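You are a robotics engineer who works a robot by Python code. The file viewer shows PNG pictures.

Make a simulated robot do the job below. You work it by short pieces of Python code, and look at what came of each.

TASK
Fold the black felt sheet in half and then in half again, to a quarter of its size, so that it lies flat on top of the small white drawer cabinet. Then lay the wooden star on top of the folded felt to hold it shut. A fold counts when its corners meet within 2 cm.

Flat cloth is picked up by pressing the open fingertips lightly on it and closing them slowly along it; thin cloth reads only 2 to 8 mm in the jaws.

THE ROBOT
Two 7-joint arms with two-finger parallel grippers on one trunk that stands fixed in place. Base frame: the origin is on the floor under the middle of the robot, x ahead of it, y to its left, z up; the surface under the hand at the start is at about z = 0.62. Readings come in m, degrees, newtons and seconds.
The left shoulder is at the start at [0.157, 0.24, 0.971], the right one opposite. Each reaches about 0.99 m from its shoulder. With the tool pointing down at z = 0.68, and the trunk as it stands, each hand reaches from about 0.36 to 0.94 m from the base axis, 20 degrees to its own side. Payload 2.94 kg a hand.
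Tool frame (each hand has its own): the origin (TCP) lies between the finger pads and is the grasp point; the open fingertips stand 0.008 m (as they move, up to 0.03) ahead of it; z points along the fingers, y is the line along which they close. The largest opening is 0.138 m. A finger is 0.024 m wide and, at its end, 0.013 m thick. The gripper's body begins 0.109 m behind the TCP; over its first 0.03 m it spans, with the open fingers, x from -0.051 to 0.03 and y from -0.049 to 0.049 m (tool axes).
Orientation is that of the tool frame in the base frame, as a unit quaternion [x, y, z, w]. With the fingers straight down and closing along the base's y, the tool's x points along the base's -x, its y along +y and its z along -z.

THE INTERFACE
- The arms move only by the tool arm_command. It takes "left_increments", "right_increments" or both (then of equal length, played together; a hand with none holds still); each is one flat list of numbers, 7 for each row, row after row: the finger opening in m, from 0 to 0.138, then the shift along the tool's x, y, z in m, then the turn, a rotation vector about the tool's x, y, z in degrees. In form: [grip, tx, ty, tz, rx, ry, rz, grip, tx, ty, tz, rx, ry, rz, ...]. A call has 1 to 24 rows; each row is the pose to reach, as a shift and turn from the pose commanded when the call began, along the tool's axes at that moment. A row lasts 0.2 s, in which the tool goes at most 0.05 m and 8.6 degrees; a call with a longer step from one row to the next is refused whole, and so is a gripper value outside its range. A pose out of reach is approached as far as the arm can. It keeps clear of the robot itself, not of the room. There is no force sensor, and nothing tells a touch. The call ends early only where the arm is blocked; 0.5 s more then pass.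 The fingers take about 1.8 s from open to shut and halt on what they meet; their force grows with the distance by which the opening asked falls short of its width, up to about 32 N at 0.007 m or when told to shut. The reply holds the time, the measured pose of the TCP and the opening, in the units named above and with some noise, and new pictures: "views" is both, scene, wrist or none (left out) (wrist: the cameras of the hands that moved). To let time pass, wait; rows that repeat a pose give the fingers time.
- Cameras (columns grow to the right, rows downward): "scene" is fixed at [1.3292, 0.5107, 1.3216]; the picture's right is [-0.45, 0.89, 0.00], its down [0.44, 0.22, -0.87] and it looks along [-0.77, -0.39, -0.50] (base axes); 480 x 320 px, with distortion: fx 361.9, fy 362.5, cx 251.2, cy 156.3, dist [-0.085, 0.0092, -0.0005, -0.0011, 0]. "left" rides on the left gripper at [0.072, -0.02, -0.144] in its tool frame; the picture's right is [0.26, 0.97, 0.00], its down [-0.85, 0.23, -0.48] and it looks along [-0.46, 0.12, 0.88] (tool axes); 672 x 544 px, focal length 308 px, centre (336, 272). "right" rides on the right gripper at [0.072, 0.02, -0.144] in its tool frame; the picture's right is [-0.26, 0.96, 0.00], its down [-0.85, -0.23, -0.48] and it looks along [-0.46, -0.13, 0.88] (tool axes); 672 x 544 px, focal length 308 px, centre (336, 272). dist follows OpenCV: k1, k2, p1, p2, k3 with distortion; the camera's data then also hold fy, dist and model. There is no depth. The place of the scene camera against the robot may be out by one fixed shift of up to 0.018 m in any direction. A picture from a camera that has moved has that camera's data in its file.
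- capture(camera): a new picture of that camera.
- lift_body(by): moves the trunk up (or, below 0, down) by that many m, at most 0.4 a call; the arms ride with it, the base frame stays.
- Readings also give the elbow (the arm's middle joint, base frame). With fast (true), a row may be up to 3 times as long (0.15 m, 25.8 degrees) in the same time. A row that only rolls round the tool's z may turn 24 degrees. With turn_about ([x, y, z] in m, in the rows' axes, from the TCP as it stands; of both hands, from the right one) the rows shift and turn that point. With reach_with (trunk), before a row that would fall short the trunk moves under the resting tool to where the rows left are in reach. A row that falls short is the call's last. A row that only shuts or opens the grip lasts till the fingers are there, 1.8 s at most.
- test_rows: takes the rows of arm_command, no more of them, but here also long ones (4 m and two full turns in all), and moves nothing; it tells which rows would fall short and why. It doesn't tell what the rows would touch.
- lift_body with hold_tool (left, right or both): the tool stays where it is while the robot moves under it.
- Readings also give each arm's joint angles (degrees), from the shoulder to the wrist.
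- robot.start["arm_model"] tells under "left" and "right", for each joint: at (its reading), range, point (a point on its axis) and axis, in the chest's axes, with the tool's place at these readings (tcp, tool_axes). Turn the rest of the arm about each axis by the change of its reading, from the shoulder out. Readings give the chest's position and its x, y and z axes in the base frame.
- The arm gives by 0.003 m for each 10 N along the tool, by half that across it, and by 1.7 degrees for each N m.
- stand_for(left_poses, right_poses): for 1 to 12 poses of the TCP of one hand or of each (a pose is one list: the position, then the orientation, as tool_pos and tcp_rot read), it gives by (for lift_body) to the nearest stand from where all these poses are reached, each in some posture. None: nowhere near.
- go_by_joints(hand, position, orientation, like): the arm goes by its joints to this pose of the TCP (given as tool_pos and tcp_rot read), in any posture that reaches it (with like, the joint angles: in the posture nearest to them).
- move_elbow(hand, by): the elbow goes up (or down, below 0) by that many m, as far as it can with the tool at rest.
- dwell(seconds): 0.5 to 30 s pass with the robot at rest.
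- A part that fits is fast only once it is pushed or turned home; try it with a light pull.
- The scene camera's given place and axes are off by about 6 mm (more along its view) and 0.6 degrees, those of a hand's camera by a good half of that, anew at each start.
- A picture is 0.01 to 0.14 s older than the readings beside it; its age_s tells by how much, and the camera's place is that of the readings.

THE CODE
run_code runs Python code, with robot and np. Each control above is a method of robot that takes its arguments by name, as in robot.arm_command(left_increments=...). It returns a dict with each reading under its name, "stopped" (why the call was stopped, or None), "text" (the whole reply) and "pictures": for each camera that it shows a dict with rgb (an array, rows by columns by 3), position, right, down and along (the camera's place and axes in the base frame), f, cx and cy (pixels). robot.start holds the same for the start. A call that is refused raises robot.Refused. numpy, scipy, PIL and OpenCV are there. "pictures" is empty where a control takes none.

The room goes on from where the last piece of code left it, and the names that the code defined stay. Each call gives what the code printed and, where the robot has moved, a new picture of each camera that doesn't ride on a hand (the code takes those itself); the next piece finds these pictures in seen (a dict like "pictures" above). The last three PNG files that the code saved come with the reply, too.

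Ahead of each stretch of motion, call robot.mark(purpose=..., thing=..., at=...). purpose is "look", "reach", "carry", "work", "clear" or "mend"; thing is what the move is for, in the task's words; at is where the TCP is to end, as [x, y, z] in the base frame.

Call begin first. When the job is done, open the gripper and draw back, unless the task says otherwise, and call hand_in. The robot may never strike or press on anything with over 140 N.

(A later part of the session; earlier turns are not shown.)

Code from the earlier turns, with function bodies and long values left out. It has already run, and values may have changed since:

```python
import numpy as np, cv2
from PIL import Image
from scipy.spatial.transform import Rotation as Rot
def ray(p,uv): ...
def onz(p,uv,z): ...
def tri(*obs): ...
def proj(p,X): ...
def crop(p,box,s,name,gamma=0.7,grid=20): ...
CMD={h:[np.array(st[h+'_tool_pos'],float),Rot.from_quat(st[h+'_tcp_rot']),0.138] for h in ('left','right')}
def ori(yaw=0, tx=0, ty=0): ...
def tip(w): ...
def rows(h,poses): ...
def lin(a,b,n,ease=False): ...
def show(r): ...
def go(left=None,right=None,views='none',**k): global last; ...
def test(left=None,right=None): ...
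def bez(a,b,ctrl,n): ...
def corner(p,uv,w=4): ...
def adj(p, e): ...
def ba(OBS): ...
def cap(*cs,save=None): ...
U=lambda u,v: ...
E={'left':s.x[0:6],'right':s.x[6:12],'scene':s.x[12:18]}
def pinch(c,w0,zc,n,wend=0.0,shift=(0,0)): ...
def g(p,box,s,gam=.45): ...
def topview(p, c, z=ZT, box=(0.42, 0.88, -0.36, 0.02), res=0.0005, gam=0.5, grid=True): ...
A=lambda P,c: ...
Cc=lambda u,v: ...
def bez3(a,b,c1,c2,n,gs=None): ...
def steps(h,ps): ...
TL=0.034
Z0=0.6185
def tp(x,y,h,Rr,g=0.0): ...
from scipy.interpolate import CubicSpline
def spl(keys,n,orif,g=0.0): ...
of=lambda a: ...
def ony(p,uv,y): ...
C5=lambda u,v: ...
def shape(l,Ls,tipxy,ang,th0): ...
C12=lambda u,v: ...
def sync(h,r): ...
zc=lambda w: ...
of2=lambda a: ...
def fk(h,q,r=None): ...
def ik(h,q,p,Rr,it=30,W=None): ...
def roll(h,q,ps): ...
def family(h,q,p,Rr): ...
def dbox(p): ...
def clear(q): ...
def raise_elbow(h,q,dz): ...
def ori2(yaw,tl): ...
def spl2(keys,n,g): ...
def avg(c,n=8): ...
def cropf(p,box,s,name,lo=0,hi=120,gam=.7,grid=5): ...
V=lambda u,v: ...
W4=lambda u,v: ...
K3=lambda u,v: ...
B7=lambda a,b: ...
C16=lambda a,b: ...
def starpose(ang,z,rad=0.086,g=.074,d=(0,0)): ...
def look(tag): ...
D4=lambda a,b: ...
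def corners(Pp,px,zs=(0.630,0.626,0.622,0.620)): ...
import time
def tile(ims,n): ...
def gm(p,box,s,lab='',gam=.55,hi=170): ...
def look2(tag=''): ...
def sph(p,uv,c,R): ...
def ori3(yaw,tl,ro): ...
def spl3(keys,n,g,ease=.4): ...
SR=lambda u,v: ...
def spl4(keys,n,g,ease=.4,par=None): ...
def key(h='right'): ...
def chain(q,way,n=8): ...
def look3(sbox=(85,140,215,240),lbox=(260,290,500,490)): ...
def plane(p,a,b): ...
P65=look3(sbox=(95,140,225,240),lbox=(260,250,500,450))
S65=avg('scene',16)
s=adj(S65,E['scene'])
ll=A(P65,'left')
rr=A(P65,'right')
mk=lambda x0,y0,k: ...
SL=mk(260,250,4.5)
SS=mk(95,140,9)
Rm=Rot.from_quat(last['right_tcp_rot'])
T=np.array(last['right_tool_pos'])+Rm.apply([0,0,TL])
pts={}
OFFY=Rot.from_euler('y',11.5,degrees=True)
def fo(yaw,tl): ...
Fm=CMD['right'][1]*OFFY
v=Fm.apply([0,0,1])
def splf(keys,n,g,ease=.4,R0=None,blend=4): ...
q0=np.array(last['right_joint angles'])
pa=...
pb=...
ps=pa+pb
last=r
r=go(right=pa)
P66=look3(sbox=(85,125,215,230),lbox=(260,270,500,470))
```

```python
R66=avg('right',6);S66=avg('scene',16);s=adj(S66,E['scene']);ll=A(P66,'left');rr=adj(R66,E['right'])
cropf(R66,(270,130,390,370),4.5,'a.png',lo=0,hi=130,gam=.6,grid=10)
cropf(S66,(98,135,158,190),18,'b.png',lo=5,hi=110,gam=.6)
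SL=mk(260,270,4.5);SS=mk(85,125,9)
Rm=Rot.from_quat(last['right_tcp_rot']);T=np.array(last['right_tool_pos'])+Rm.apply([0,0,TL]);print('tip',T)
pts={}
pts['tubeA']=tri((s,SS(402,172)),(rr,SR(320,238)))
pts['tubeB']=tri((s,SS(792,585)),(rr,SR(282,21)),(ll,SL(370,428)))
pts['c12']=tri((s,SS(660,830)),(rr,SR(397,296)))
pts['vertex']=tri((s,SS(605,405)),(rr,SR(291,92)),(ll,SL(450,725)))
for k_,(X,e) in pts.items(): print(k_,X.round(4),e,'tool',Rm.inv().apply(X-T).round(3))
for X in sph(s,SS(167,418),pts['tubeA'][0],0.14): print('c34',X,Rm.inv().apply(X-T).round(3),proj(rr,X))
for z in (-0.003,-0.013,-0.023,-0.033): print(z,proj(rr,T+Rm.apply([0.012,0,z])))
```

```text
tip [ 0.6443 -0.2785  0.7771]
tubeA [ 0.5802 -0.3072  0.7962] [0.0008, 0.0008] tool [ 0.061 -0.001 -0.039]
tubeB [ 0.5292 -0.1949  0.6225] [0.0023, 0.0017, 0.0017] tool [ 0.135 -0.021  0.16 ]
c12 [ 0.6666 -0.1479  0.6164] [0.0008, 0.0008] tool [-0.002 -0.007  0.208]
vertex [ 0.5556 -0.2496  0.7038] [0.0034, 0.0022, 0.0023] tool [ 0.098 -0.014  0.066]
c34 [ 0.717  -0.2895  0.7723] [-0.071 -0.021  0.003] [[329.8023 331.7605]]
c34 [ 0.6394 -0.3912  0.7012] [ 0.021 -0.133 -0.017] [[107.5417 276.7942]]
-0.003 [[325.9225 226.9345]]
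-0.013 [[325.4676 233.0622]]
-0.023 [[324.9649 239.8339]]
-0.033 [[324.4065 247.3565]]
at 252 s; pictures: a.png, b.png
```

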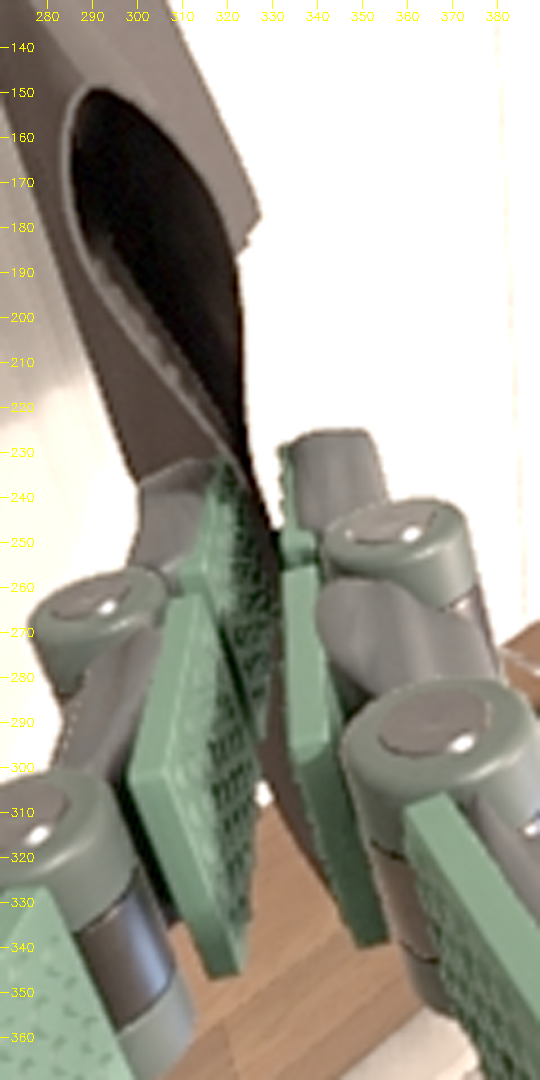

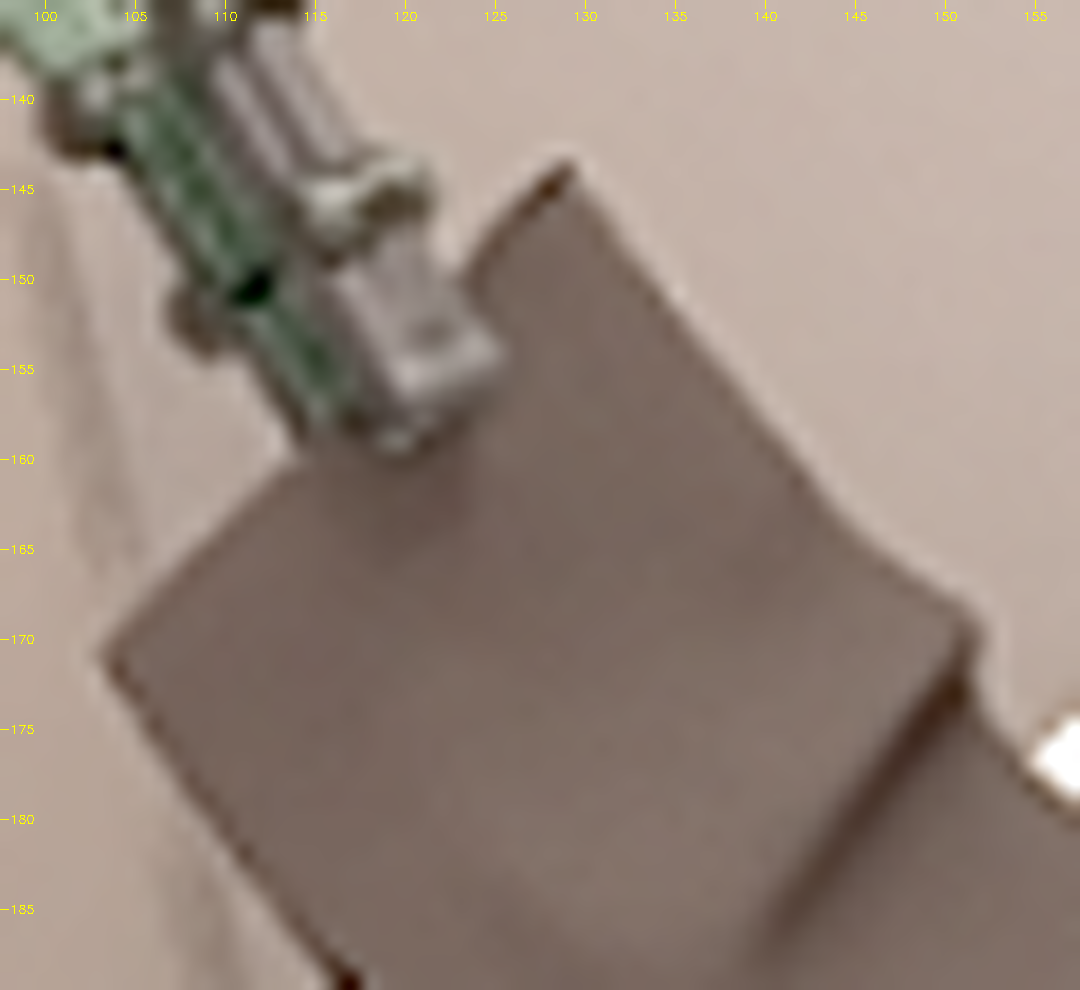

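```python
q0=np.array(last['right_joint angles'])
lowp=tp(0.640,-0.283,0.036,ori2(-5,56),0.0055)
pa=lin(CMD['right'],lowp,8,True)
Rg2=ori2(9,58);zt=Rg2.apply([0,0,1])
a=tp(0.640,-0.283,0.036,Rg2,0.015);b=[a[0]+0.013*zt,Rg2,0.015]
pb=[[lowp[0],lowp[1],0.015]]+[[p[0],p[1],0.015] for p in lin(lowp,b,4)]+[[b[0],Rg2,0.009],[b[0],Rg2,0.0042]]
ps=pa+pb;print(steps('right',ps))
for (q,e),p in list(zip(roll('right',q0,ps),ps))[1::2]: w=fk('right',q)[2][5];print(q,e,round(clear(q),3),w.round(3))
robot.mark(purpose='mend',thing='black felt sheet (slipped in the jaws; grip anew)',at=b[0].round(3).tolist())
r=go(right=pa)
P67=look3(sbox=(85,140,215,240),lbox=(260,250,500,450))
```

```text
(np.float64(0.020444994964311687), np.float64(3.535357815108113))
[ 82.  95. -65. 106. 139. -59.  15.] [ 0.286 -0.588  1.035] 0.089 [ 0.617 -0.48   0.962]
[ 77.  93. -66. 102. 144. -57.   9.] [ 0.293 -0.588  1.017] 0.073 [ 0.619 -0.5    0.908]
[ 72.  90. -66.  97. 150. -57.   3.] [ 0.301 -0.587  0.995] 0.053 [ 0.62  -0.515  0.855]
[ 69.  87. -66.  93. 153. -57.  -1.] [ 0.307 -0.585  0.977] 0.039 [ 0.622 -0.521  0.817]
[ 69.  85. -66.  90. 153. -61.  -2.] [ 0.318 -0.58   0.969] 0.037 [ 0.632 -0.523  0.808]
[ 71.  80. -65.  84. 152. -70.  -6.] [ 0.342 -0.567  0.952] 0.045 [ 0.665 -0.512  0.808]
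[ 71.  78. -65.  80. 151. -74.  -8.] [ 0.353 -0.559  0.944] 0.043 [ 0.676 -0.52   0.799]
t 254.4 stopped None
left [0.523  0.1091 0.8588] err [-2.  -0.9 -1.2] rot err [ 0.1  0.1 -0.1] grip 0.0813 J [117.6, 67.1, -71.3, 130.9, 114.1, -88.8, -14.7] elb [0.4298, 0.4555, 1.1101]
right [ 0.6385 -0.3127  0.6755] err [ 0.9567 -1.62    1.9874] rot err [ 0.1 -0.  -0.3] grip 0.0057 J [68.0, 87.4, -65.3, 93.2, 153.2, -57.3, -0.4] elb [0.3057, -0.5845, 0.9774]
at 254 s; pictures: scene, a.png, b.png, c.png
```

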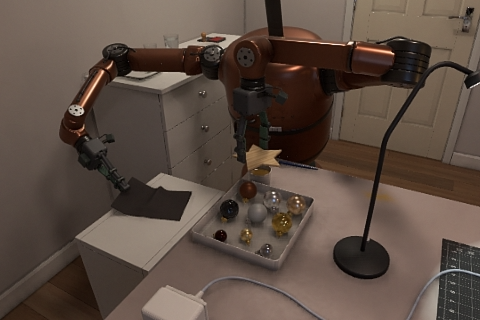

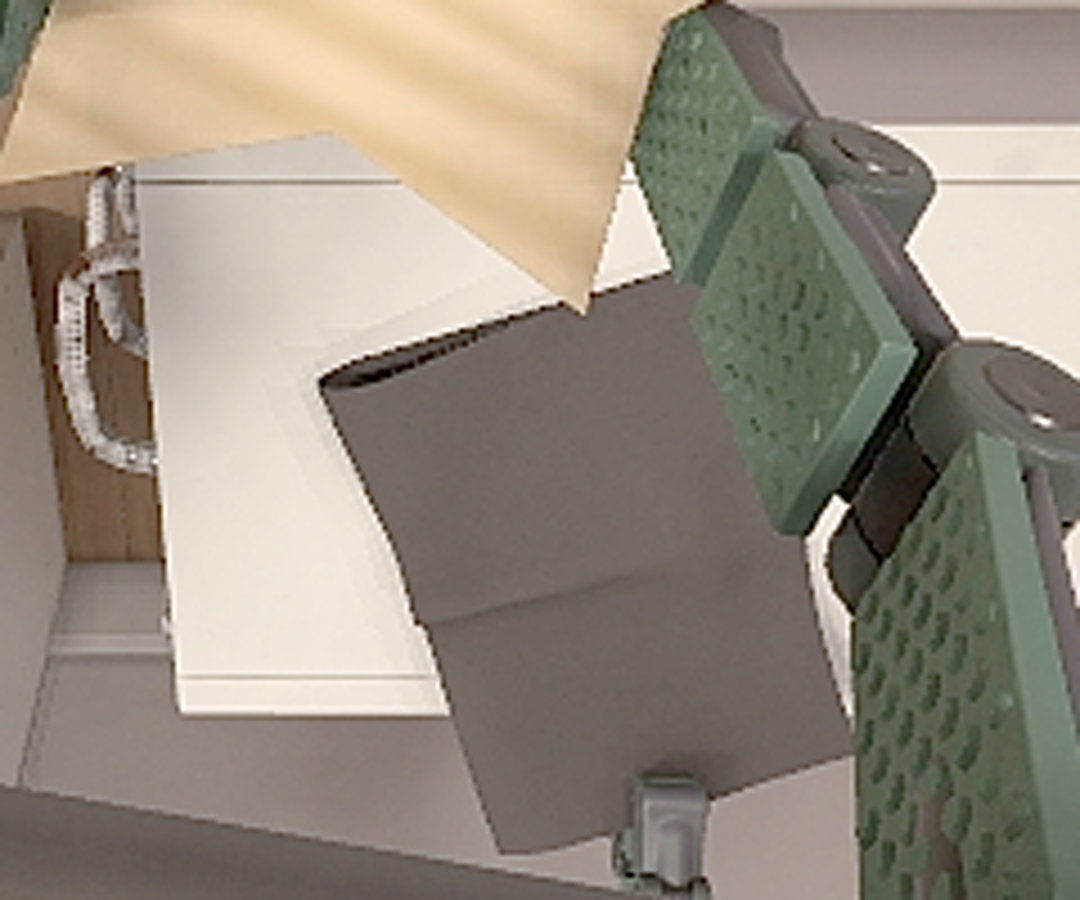

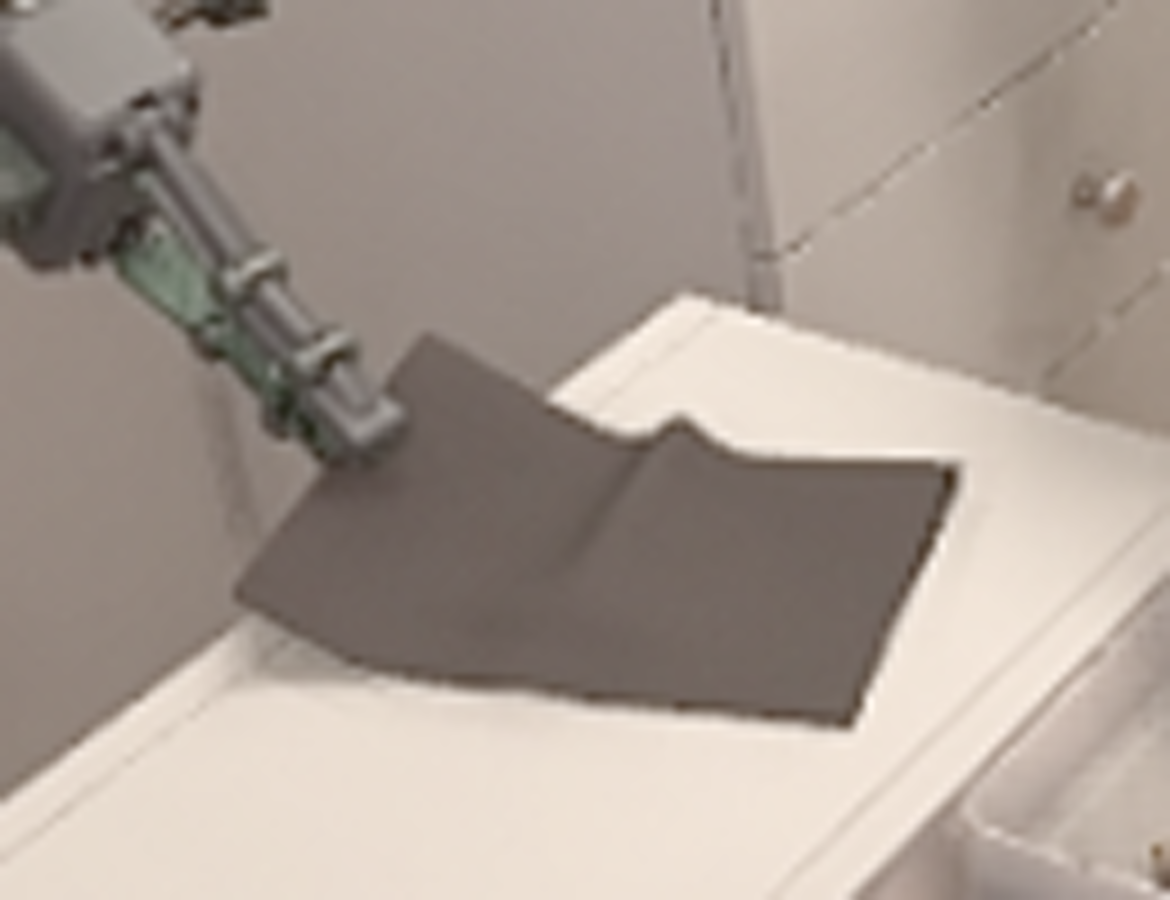

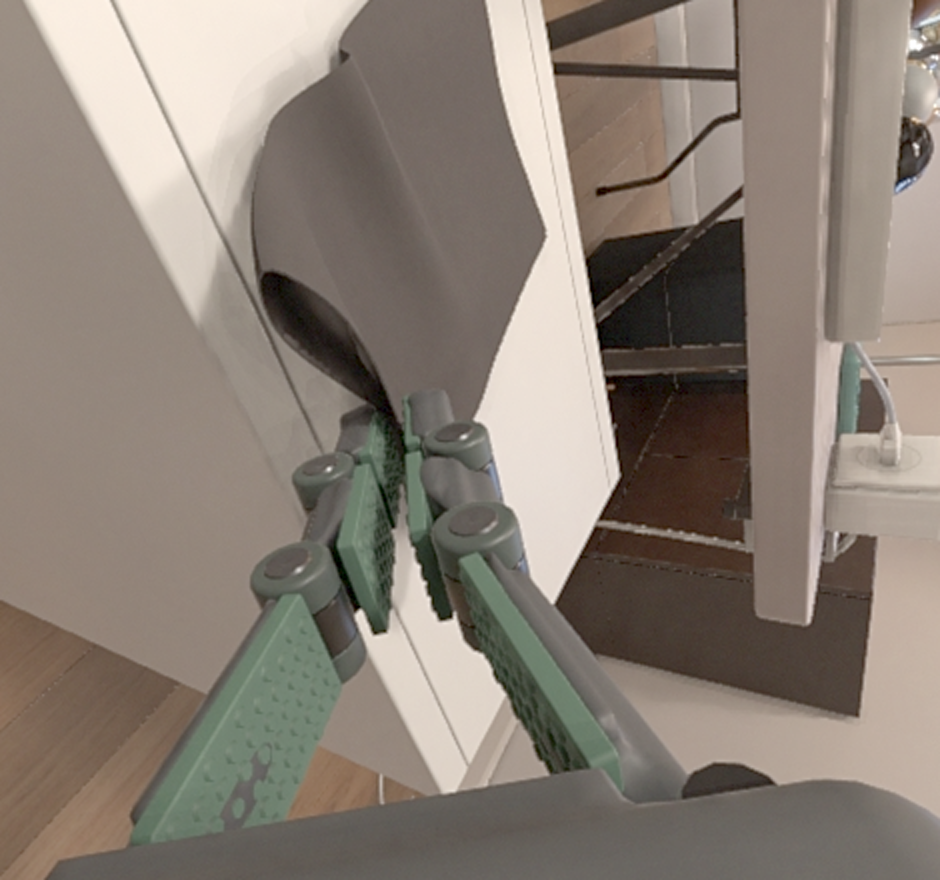

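```python
Rg2=ori2(10,59);zt=Rg2.apply([0,0,1])
a=tp(0.639,-0.283,0.035,Rg2,0.013);b=[a[0]+0.016*zt,Rg2,0.013]
pb=[[lowp[0],lowp[1],0.013]]+[[p[0],p[1],0.013] for p in lin(lowp,b,4)]+[[b[0],Rg2,0.0042]]
print(steps('right',pb))
r=go(right=pb)
if r['stopped']: sync('right',r)
P68=look3(sbox=(85,140,215,240),lbox=(260,250,500,450))
```

```text
(np.float64(0.0043194851492712886), np.float64(3.823844062698778))
t 256.5 stopped None
left [0.5229 0.1093 0.8588] err [-2.1 -0.7 -1.2] rot err [ 0.1  0.1 -0.1] grip 0.0813 J [118.0, 67.2, -71.1, 130.9, 114.4, -89.0, -14.7] elb [0.4279, 0.4525, 1.1102]
right [ 0.6419 -0.2996  0.665 ] err [ 0.2208 -1.4054  2.2293] rot err [ 0.1 -0.  -0.4] grip 0.0033 J [70.1, 77.1, -63.1, 79.4, 150.8, -75.5, -7.8] elb [0.3533, -0.5604, 0.9391]
at 257 s; pictures: scene, a.png, b.png, c.png
```

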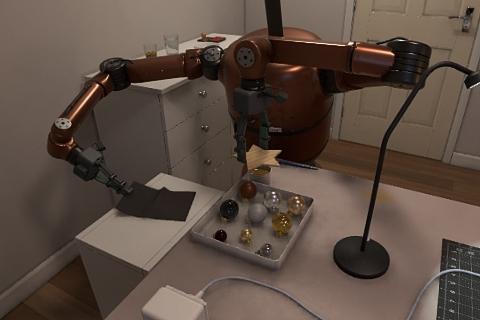

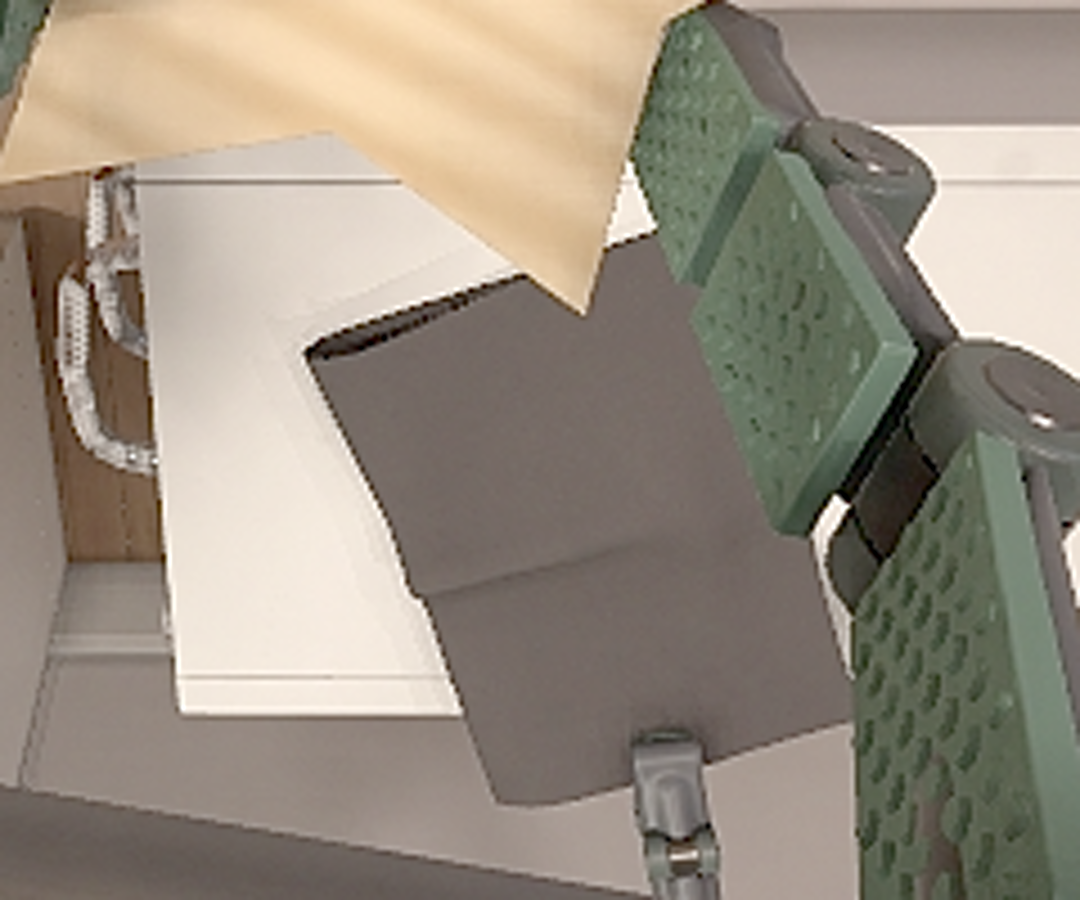

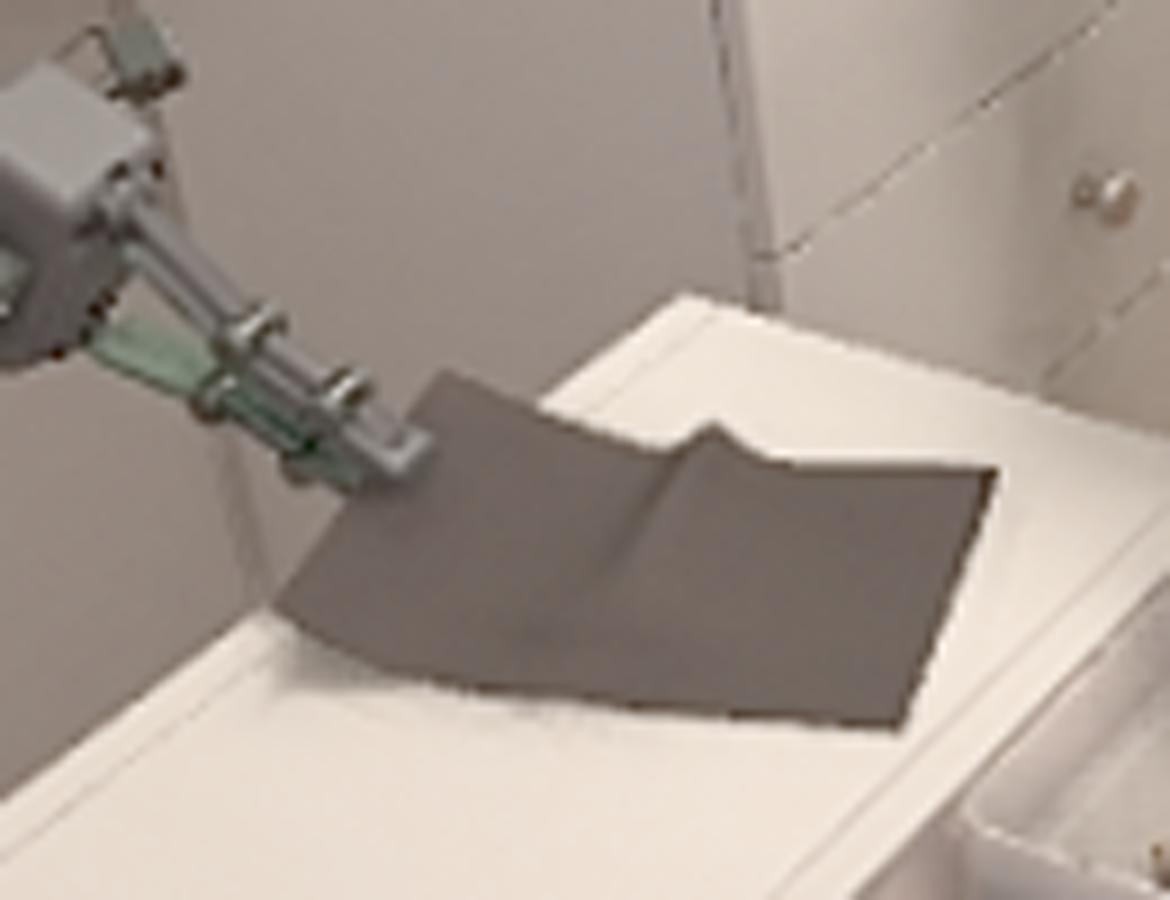

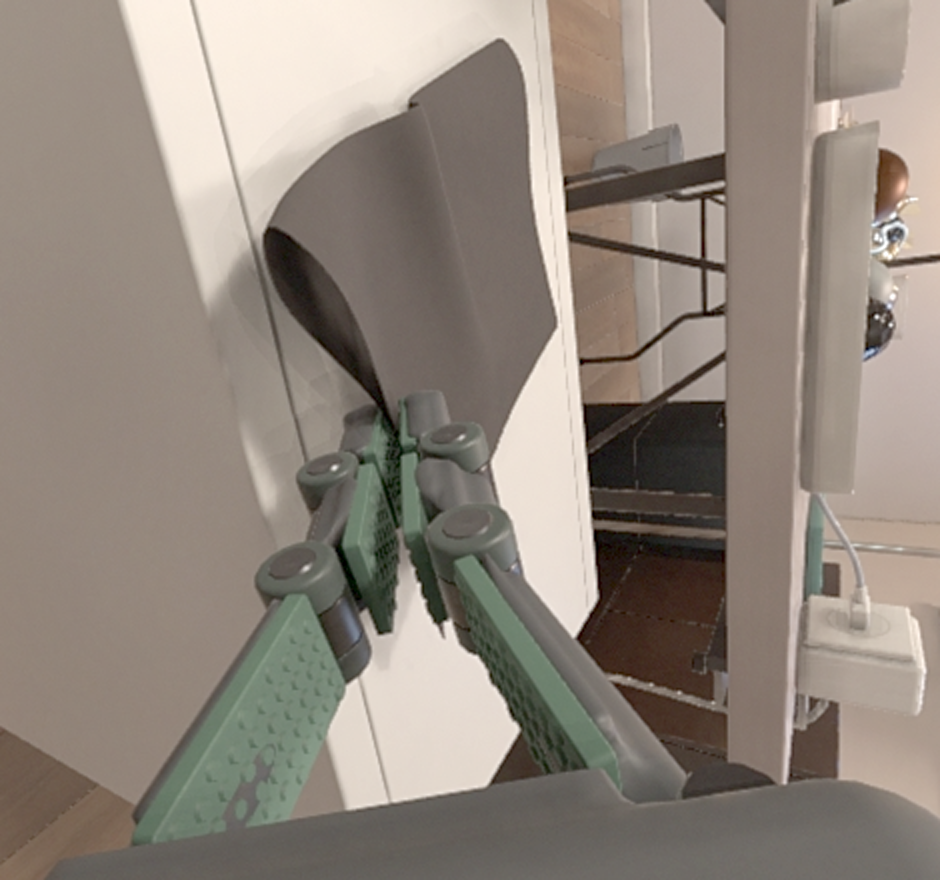

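```python
o=[]
for i in range(3):
    o.append(robot.capture(camera='right')['pictures']['right']);time.sleep(0.3)
Image.fromarray(tile([gm(p,(240,120,400,370),2.6,hi=160) for p in [P68['right'],o[0],o[-1]]],3)).save('a.png')
s=A(P68,'scene');ll=A(P68,'left');rr=A(P68,'right');SL=mk(260,250,4.5);SS=mk(85,140,9)
Rm=Rot.from_quat(last['right_tcp_rot']);T=np.array(last['right_tool_pos'])+Rm.apply([0,0,TL]);print('tip',T)
pts={}
pts['c34']=tri((s,SS(272,605)),(rr,SR(443,637)))
pts['tubeA']=tri((s,SS(447,368)),(rr,SR(267,230)),(ll,SL(497,800)))
pts['tubeB']=tri((s,SS(1000,468)),(rr,SR(498,40)),(ll,SL(305,353)))
pts['c12']=tri((s,SS(902,730)),(rr,SR(557,326)))
pts['vertex']=tri((s,SS(715,422)),(rr,SR(420,106)),(ll,SL(425,597)))
for k_,(X,e) in pts.items(): print(k_,X.round(4),e,'tool',Rm.inv().apply(X-T).round(3))
```

```text
tip [ 0.637  -0.2708  0.6476]
c34 [ 0.7172 -0.2724  0.6464] [0.0016, 0.0016] tool [-0.079 -0.009 -0.012]
tubeA [ 0.5793 -0.3175  0.6526] [0.002, 0.002, 0.0013] tool [ 0.065 -0.014 -0.034]
tubeB [ 0.5058 -0.116   0.624 ] [0.0022, 0.0012, 0.0017] tool [0.104 0.069 0.162]
c12 [ 0.6434 -0.0611  0.6177] [0.0018, 0.0018] tool [-0.041  0.08   0.192]
vertex [ 0.5462 -0.2184  0.6385] [0.0027, 0.0037, 0.0039] tool [0.081 0.027 0.062]
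at 257 s; pictures: a.png
```

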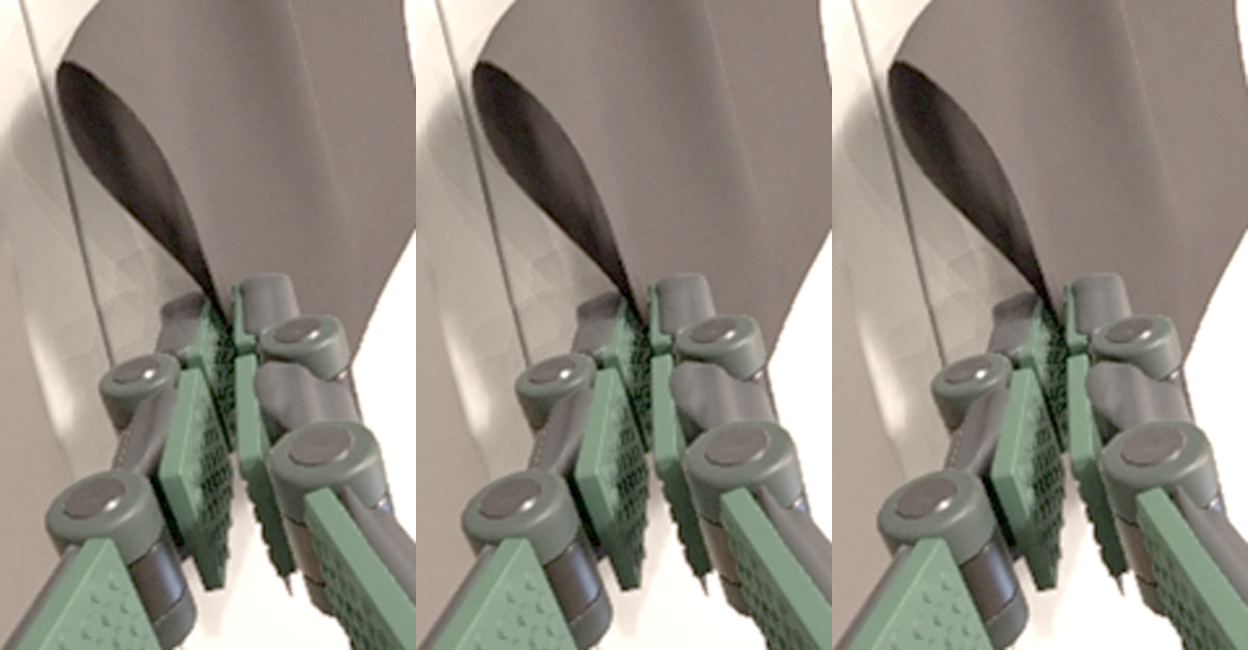

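```python
OFFY=Rot.from_euler('y',8.7,degrees=True)
GW=0.0042
t0=CMD['right'][0]+CMD['right'][1].apply([0,0,TL])
pa=splf([[t0[0],t0[1],t0[2]-Z0,59,19],[0.637,-0.262,0.075,53,16],[0.638,-0.262,0.135,46,13]],8,GW,R0=CMD['right'][1],blend=5)
print(steps('right',pa))
robot.mark(purpose='work',thing='black felt sheet (second fold: lift)',at=[0.64,-0.30,0.855])
r=go(right=pa)
if r['stopped']: sync('right',r)
P69=look3(sbox=(85,125,215,230),lbox=(260,270,500,470))
Image.fromarray(tile([gm(p,(240,120,400,370),3.5,hi=160) for p in [P68['right'],P69['right']]],2)).save('c.png')
```

```text
(np.float64(0.017392947780503116), np.float64(2.29267197893837))
t 258.6 stopped None
left [0.5228 0.1093 0.8588] err [-2.2 -0.7 -1.2] rot err [ 0.2 -0.  -0.1] grip 0.0813 J [118.0, 67.2, -71.1, 130.9, 114.4, -89.0, -14.7] elb [0.4279, 0.4525, 1.1102]
right [ 0.64   -0.2903  0.7788] err [ 1.5726 -3.5866  1.9534] rot err [-0.1 -0.1 -0.3] grip 0.0037 J [79.1, 90.5, -60.1, 100.9, 140.8, -66.3, 10.6] elb [0.3073, -0.5807, 1.0152]
at 259 s; pictures: scene, a.png, b.png, c.png
```

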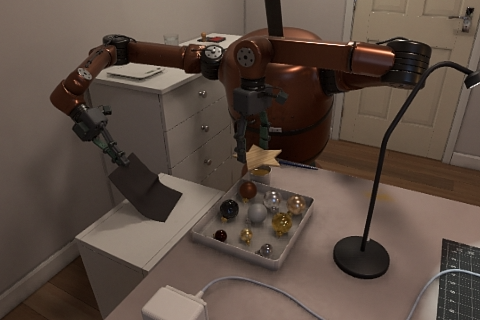

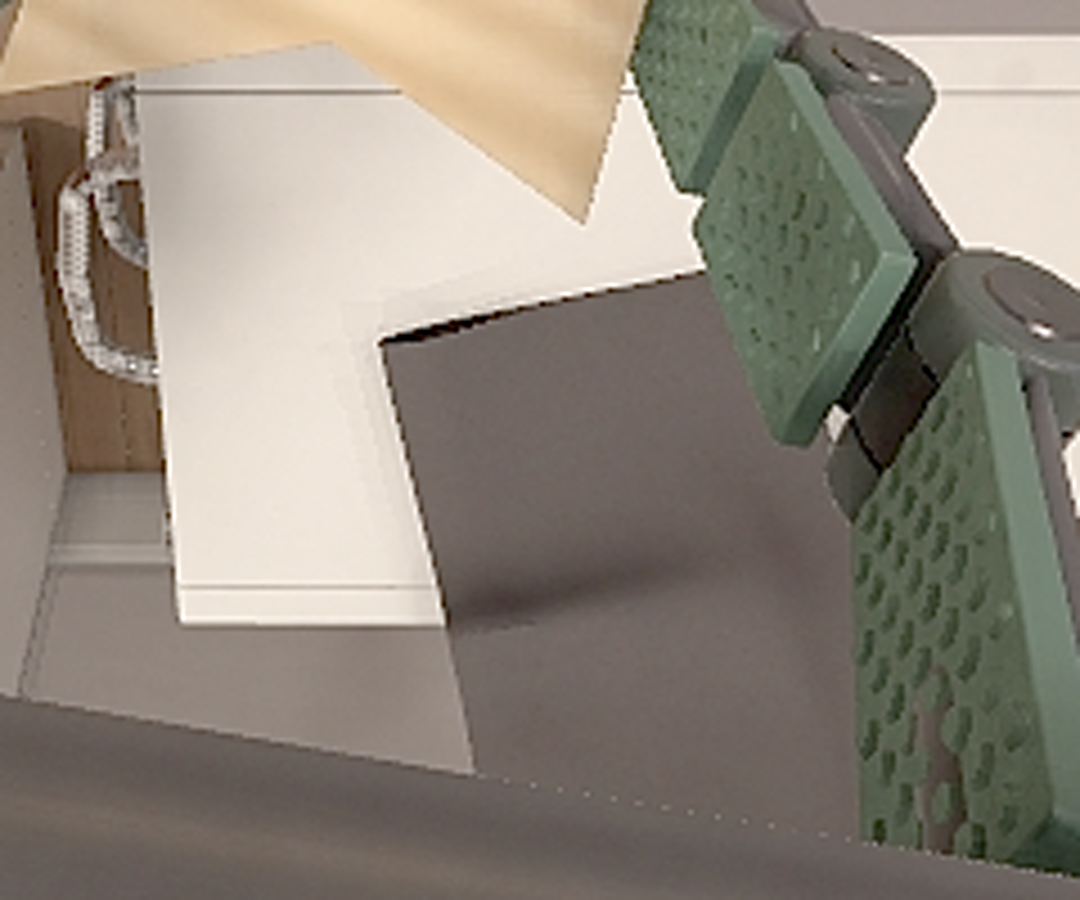

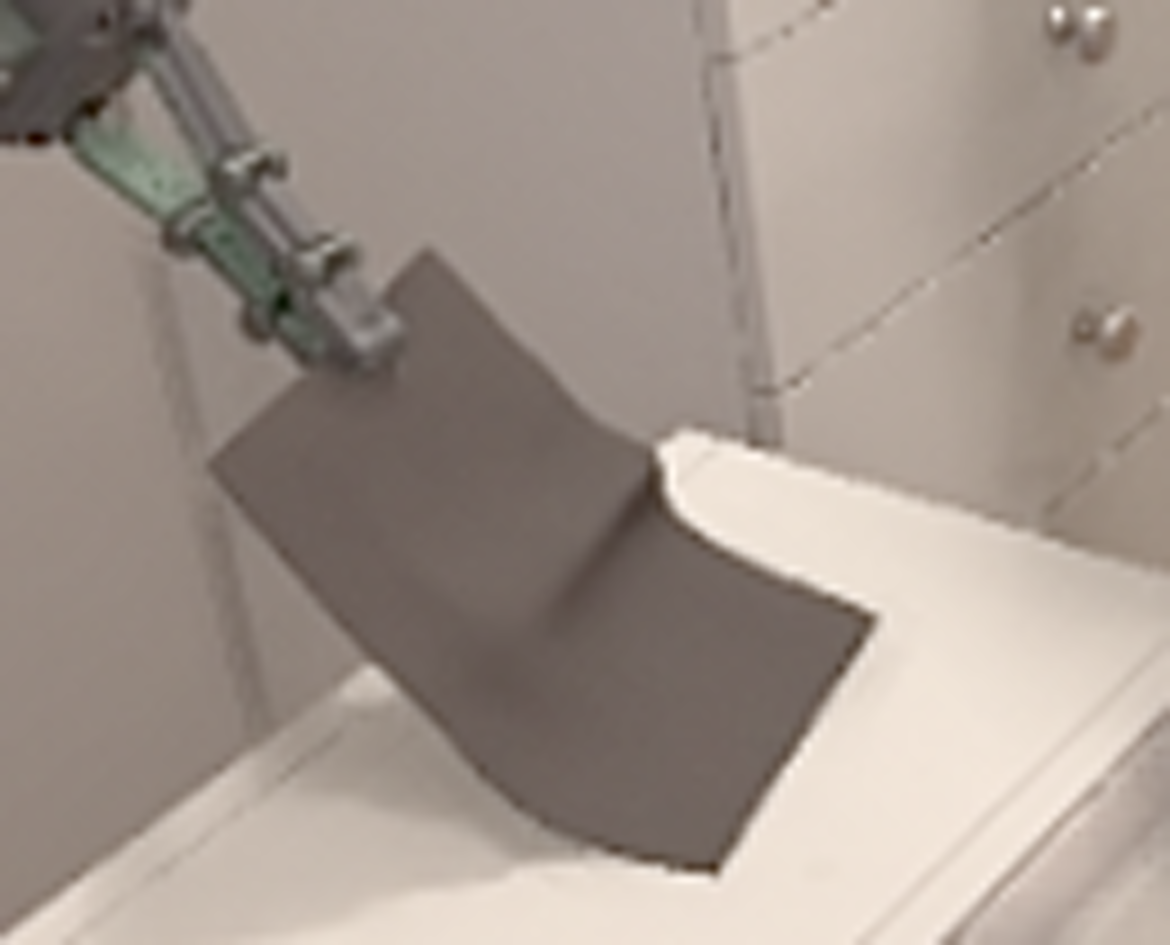

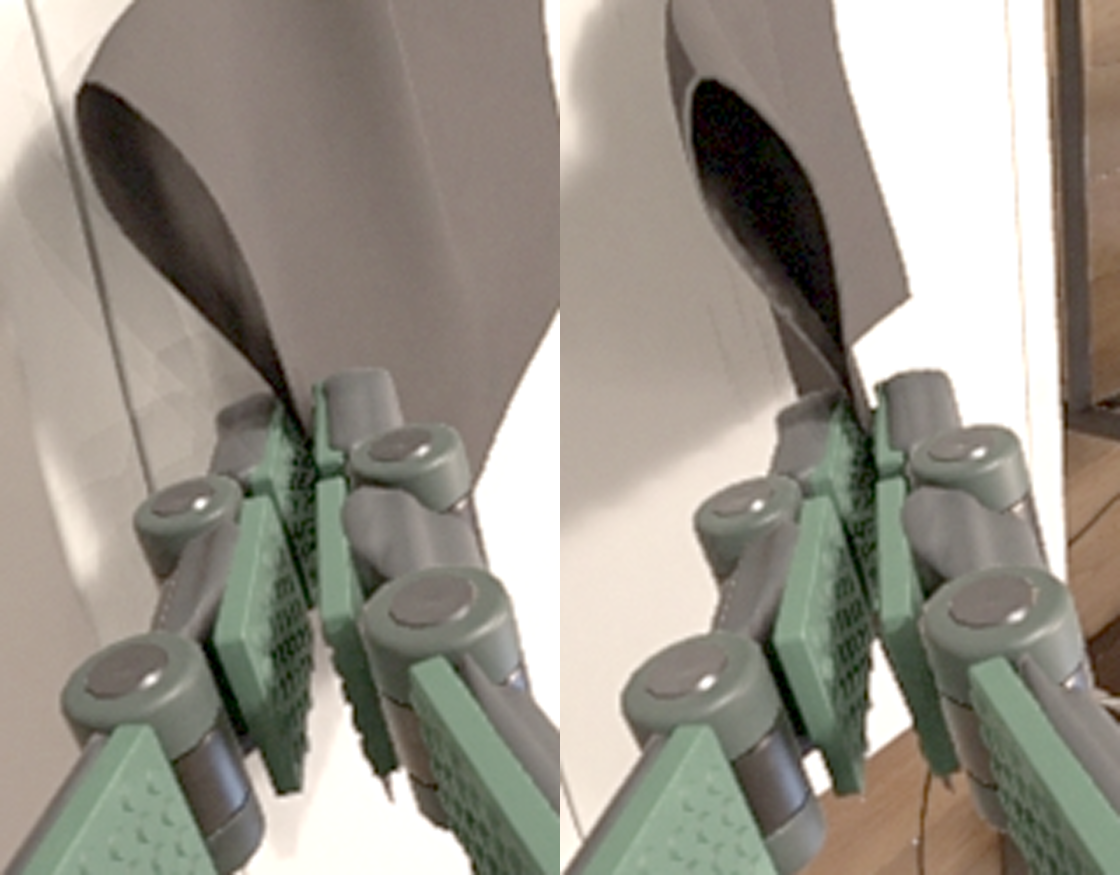

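```python
pa=splf([[0.638,-0.262,0.135,46,13],[0.640,-0.268,0.18,40,11],[0.641,-0.272,0.218,34,10]],7,GW)
print(steps('right',pa))
r=go(right=pa)
if r['stopped']: sync('right',r)
P70=look3(sbox=(85,110,215,230),lbox=(260,270,500,470))
```

```text
(np.float64(0.015318107871090109), np.float64(2.1684582076488392))
t 260.5 stopped None
left [0.5228 0.1094 0.8588] err [-2.2 -0.6 -1.2] rot err [ 0.2 -0.  -0.1] grip 0.0813 J [117.9, 67.2, -71.1, 130.9, 114.4, -89.0, -14.7] elb [0.4279, 0.4525, 1.1102]
right [ 0.6407 -0.2934  0.8667] err [ 1.5012 -1.9987  2.337 ] rot err [-0.1  0.1 -0.4] grip 0.0037 J [91.1, 93.6, -58.6, 106.8, 130.9, -73.4, 28.3] elb [0.2976, -0.579, 1.055]
at 261 s; pictures: scene, a.png, b.png, c.png
```

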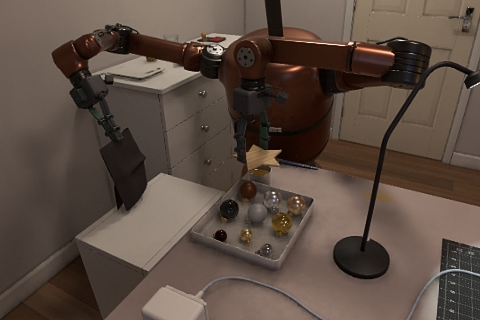

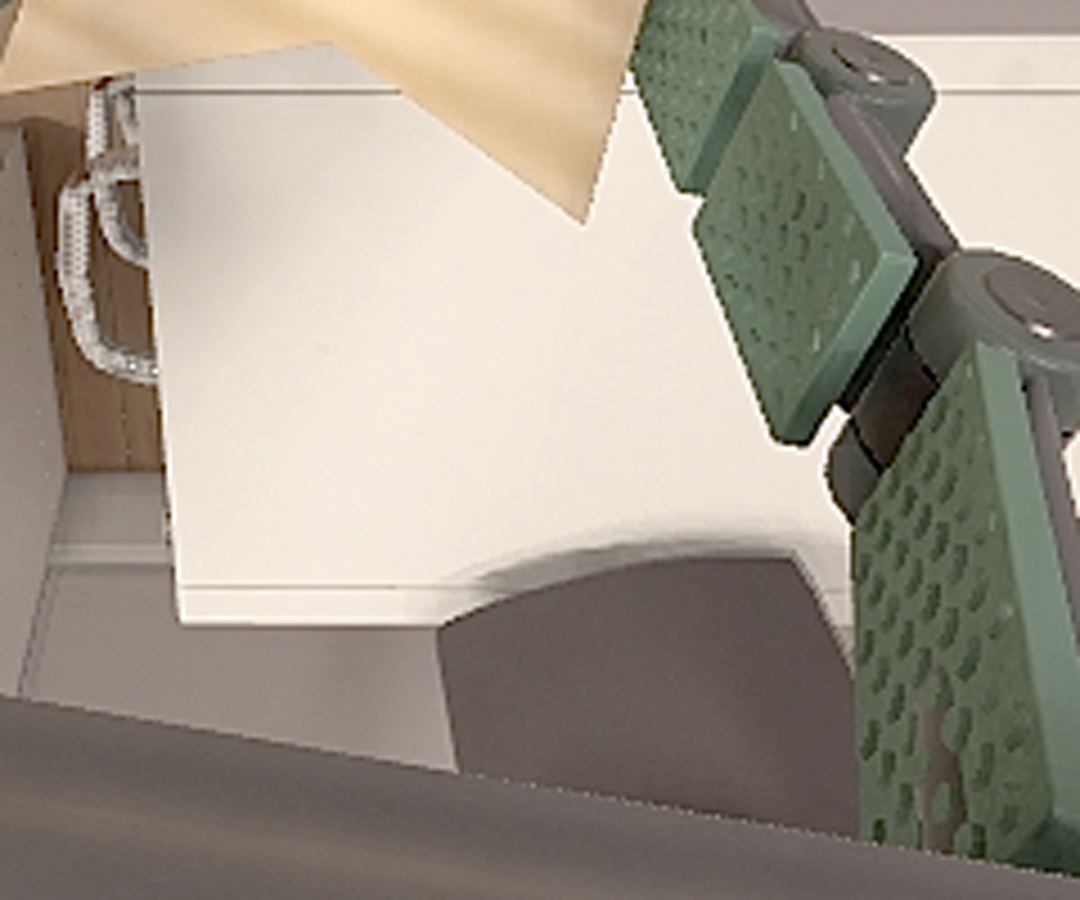

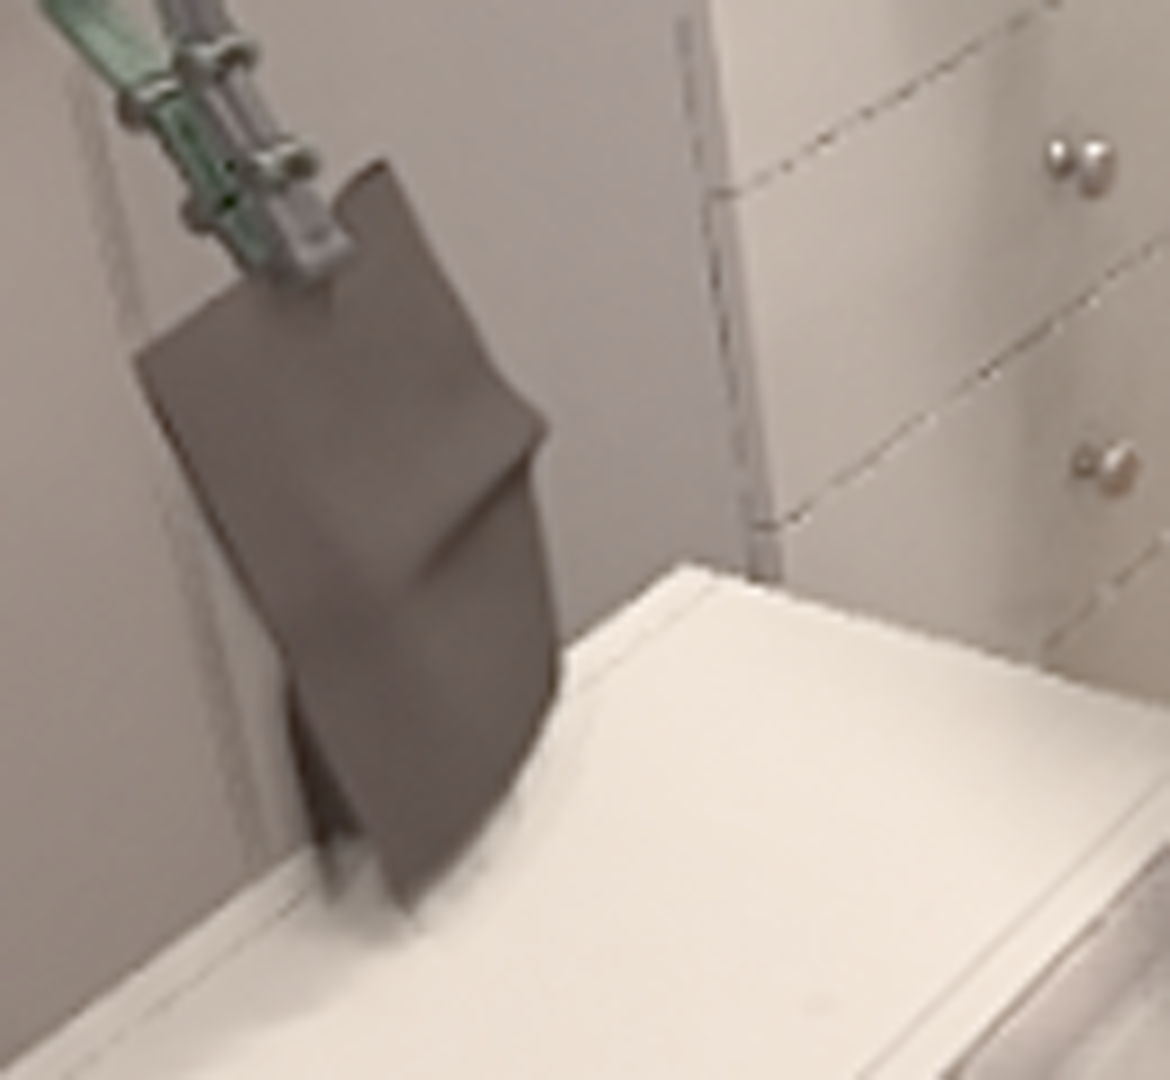

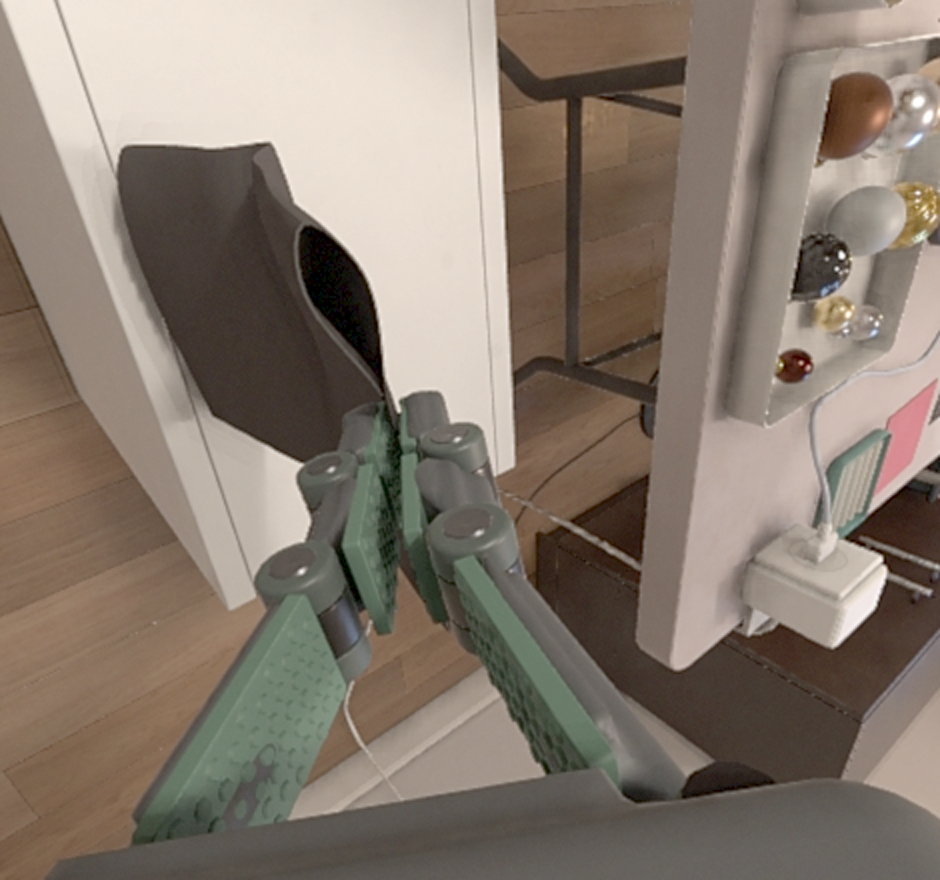

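```python
P70=look3(sbox=(85,110,215,230),lbox=(260,270,500,470))
```

```text
at 264 s; pictures: a.png, b.png, c.png
```

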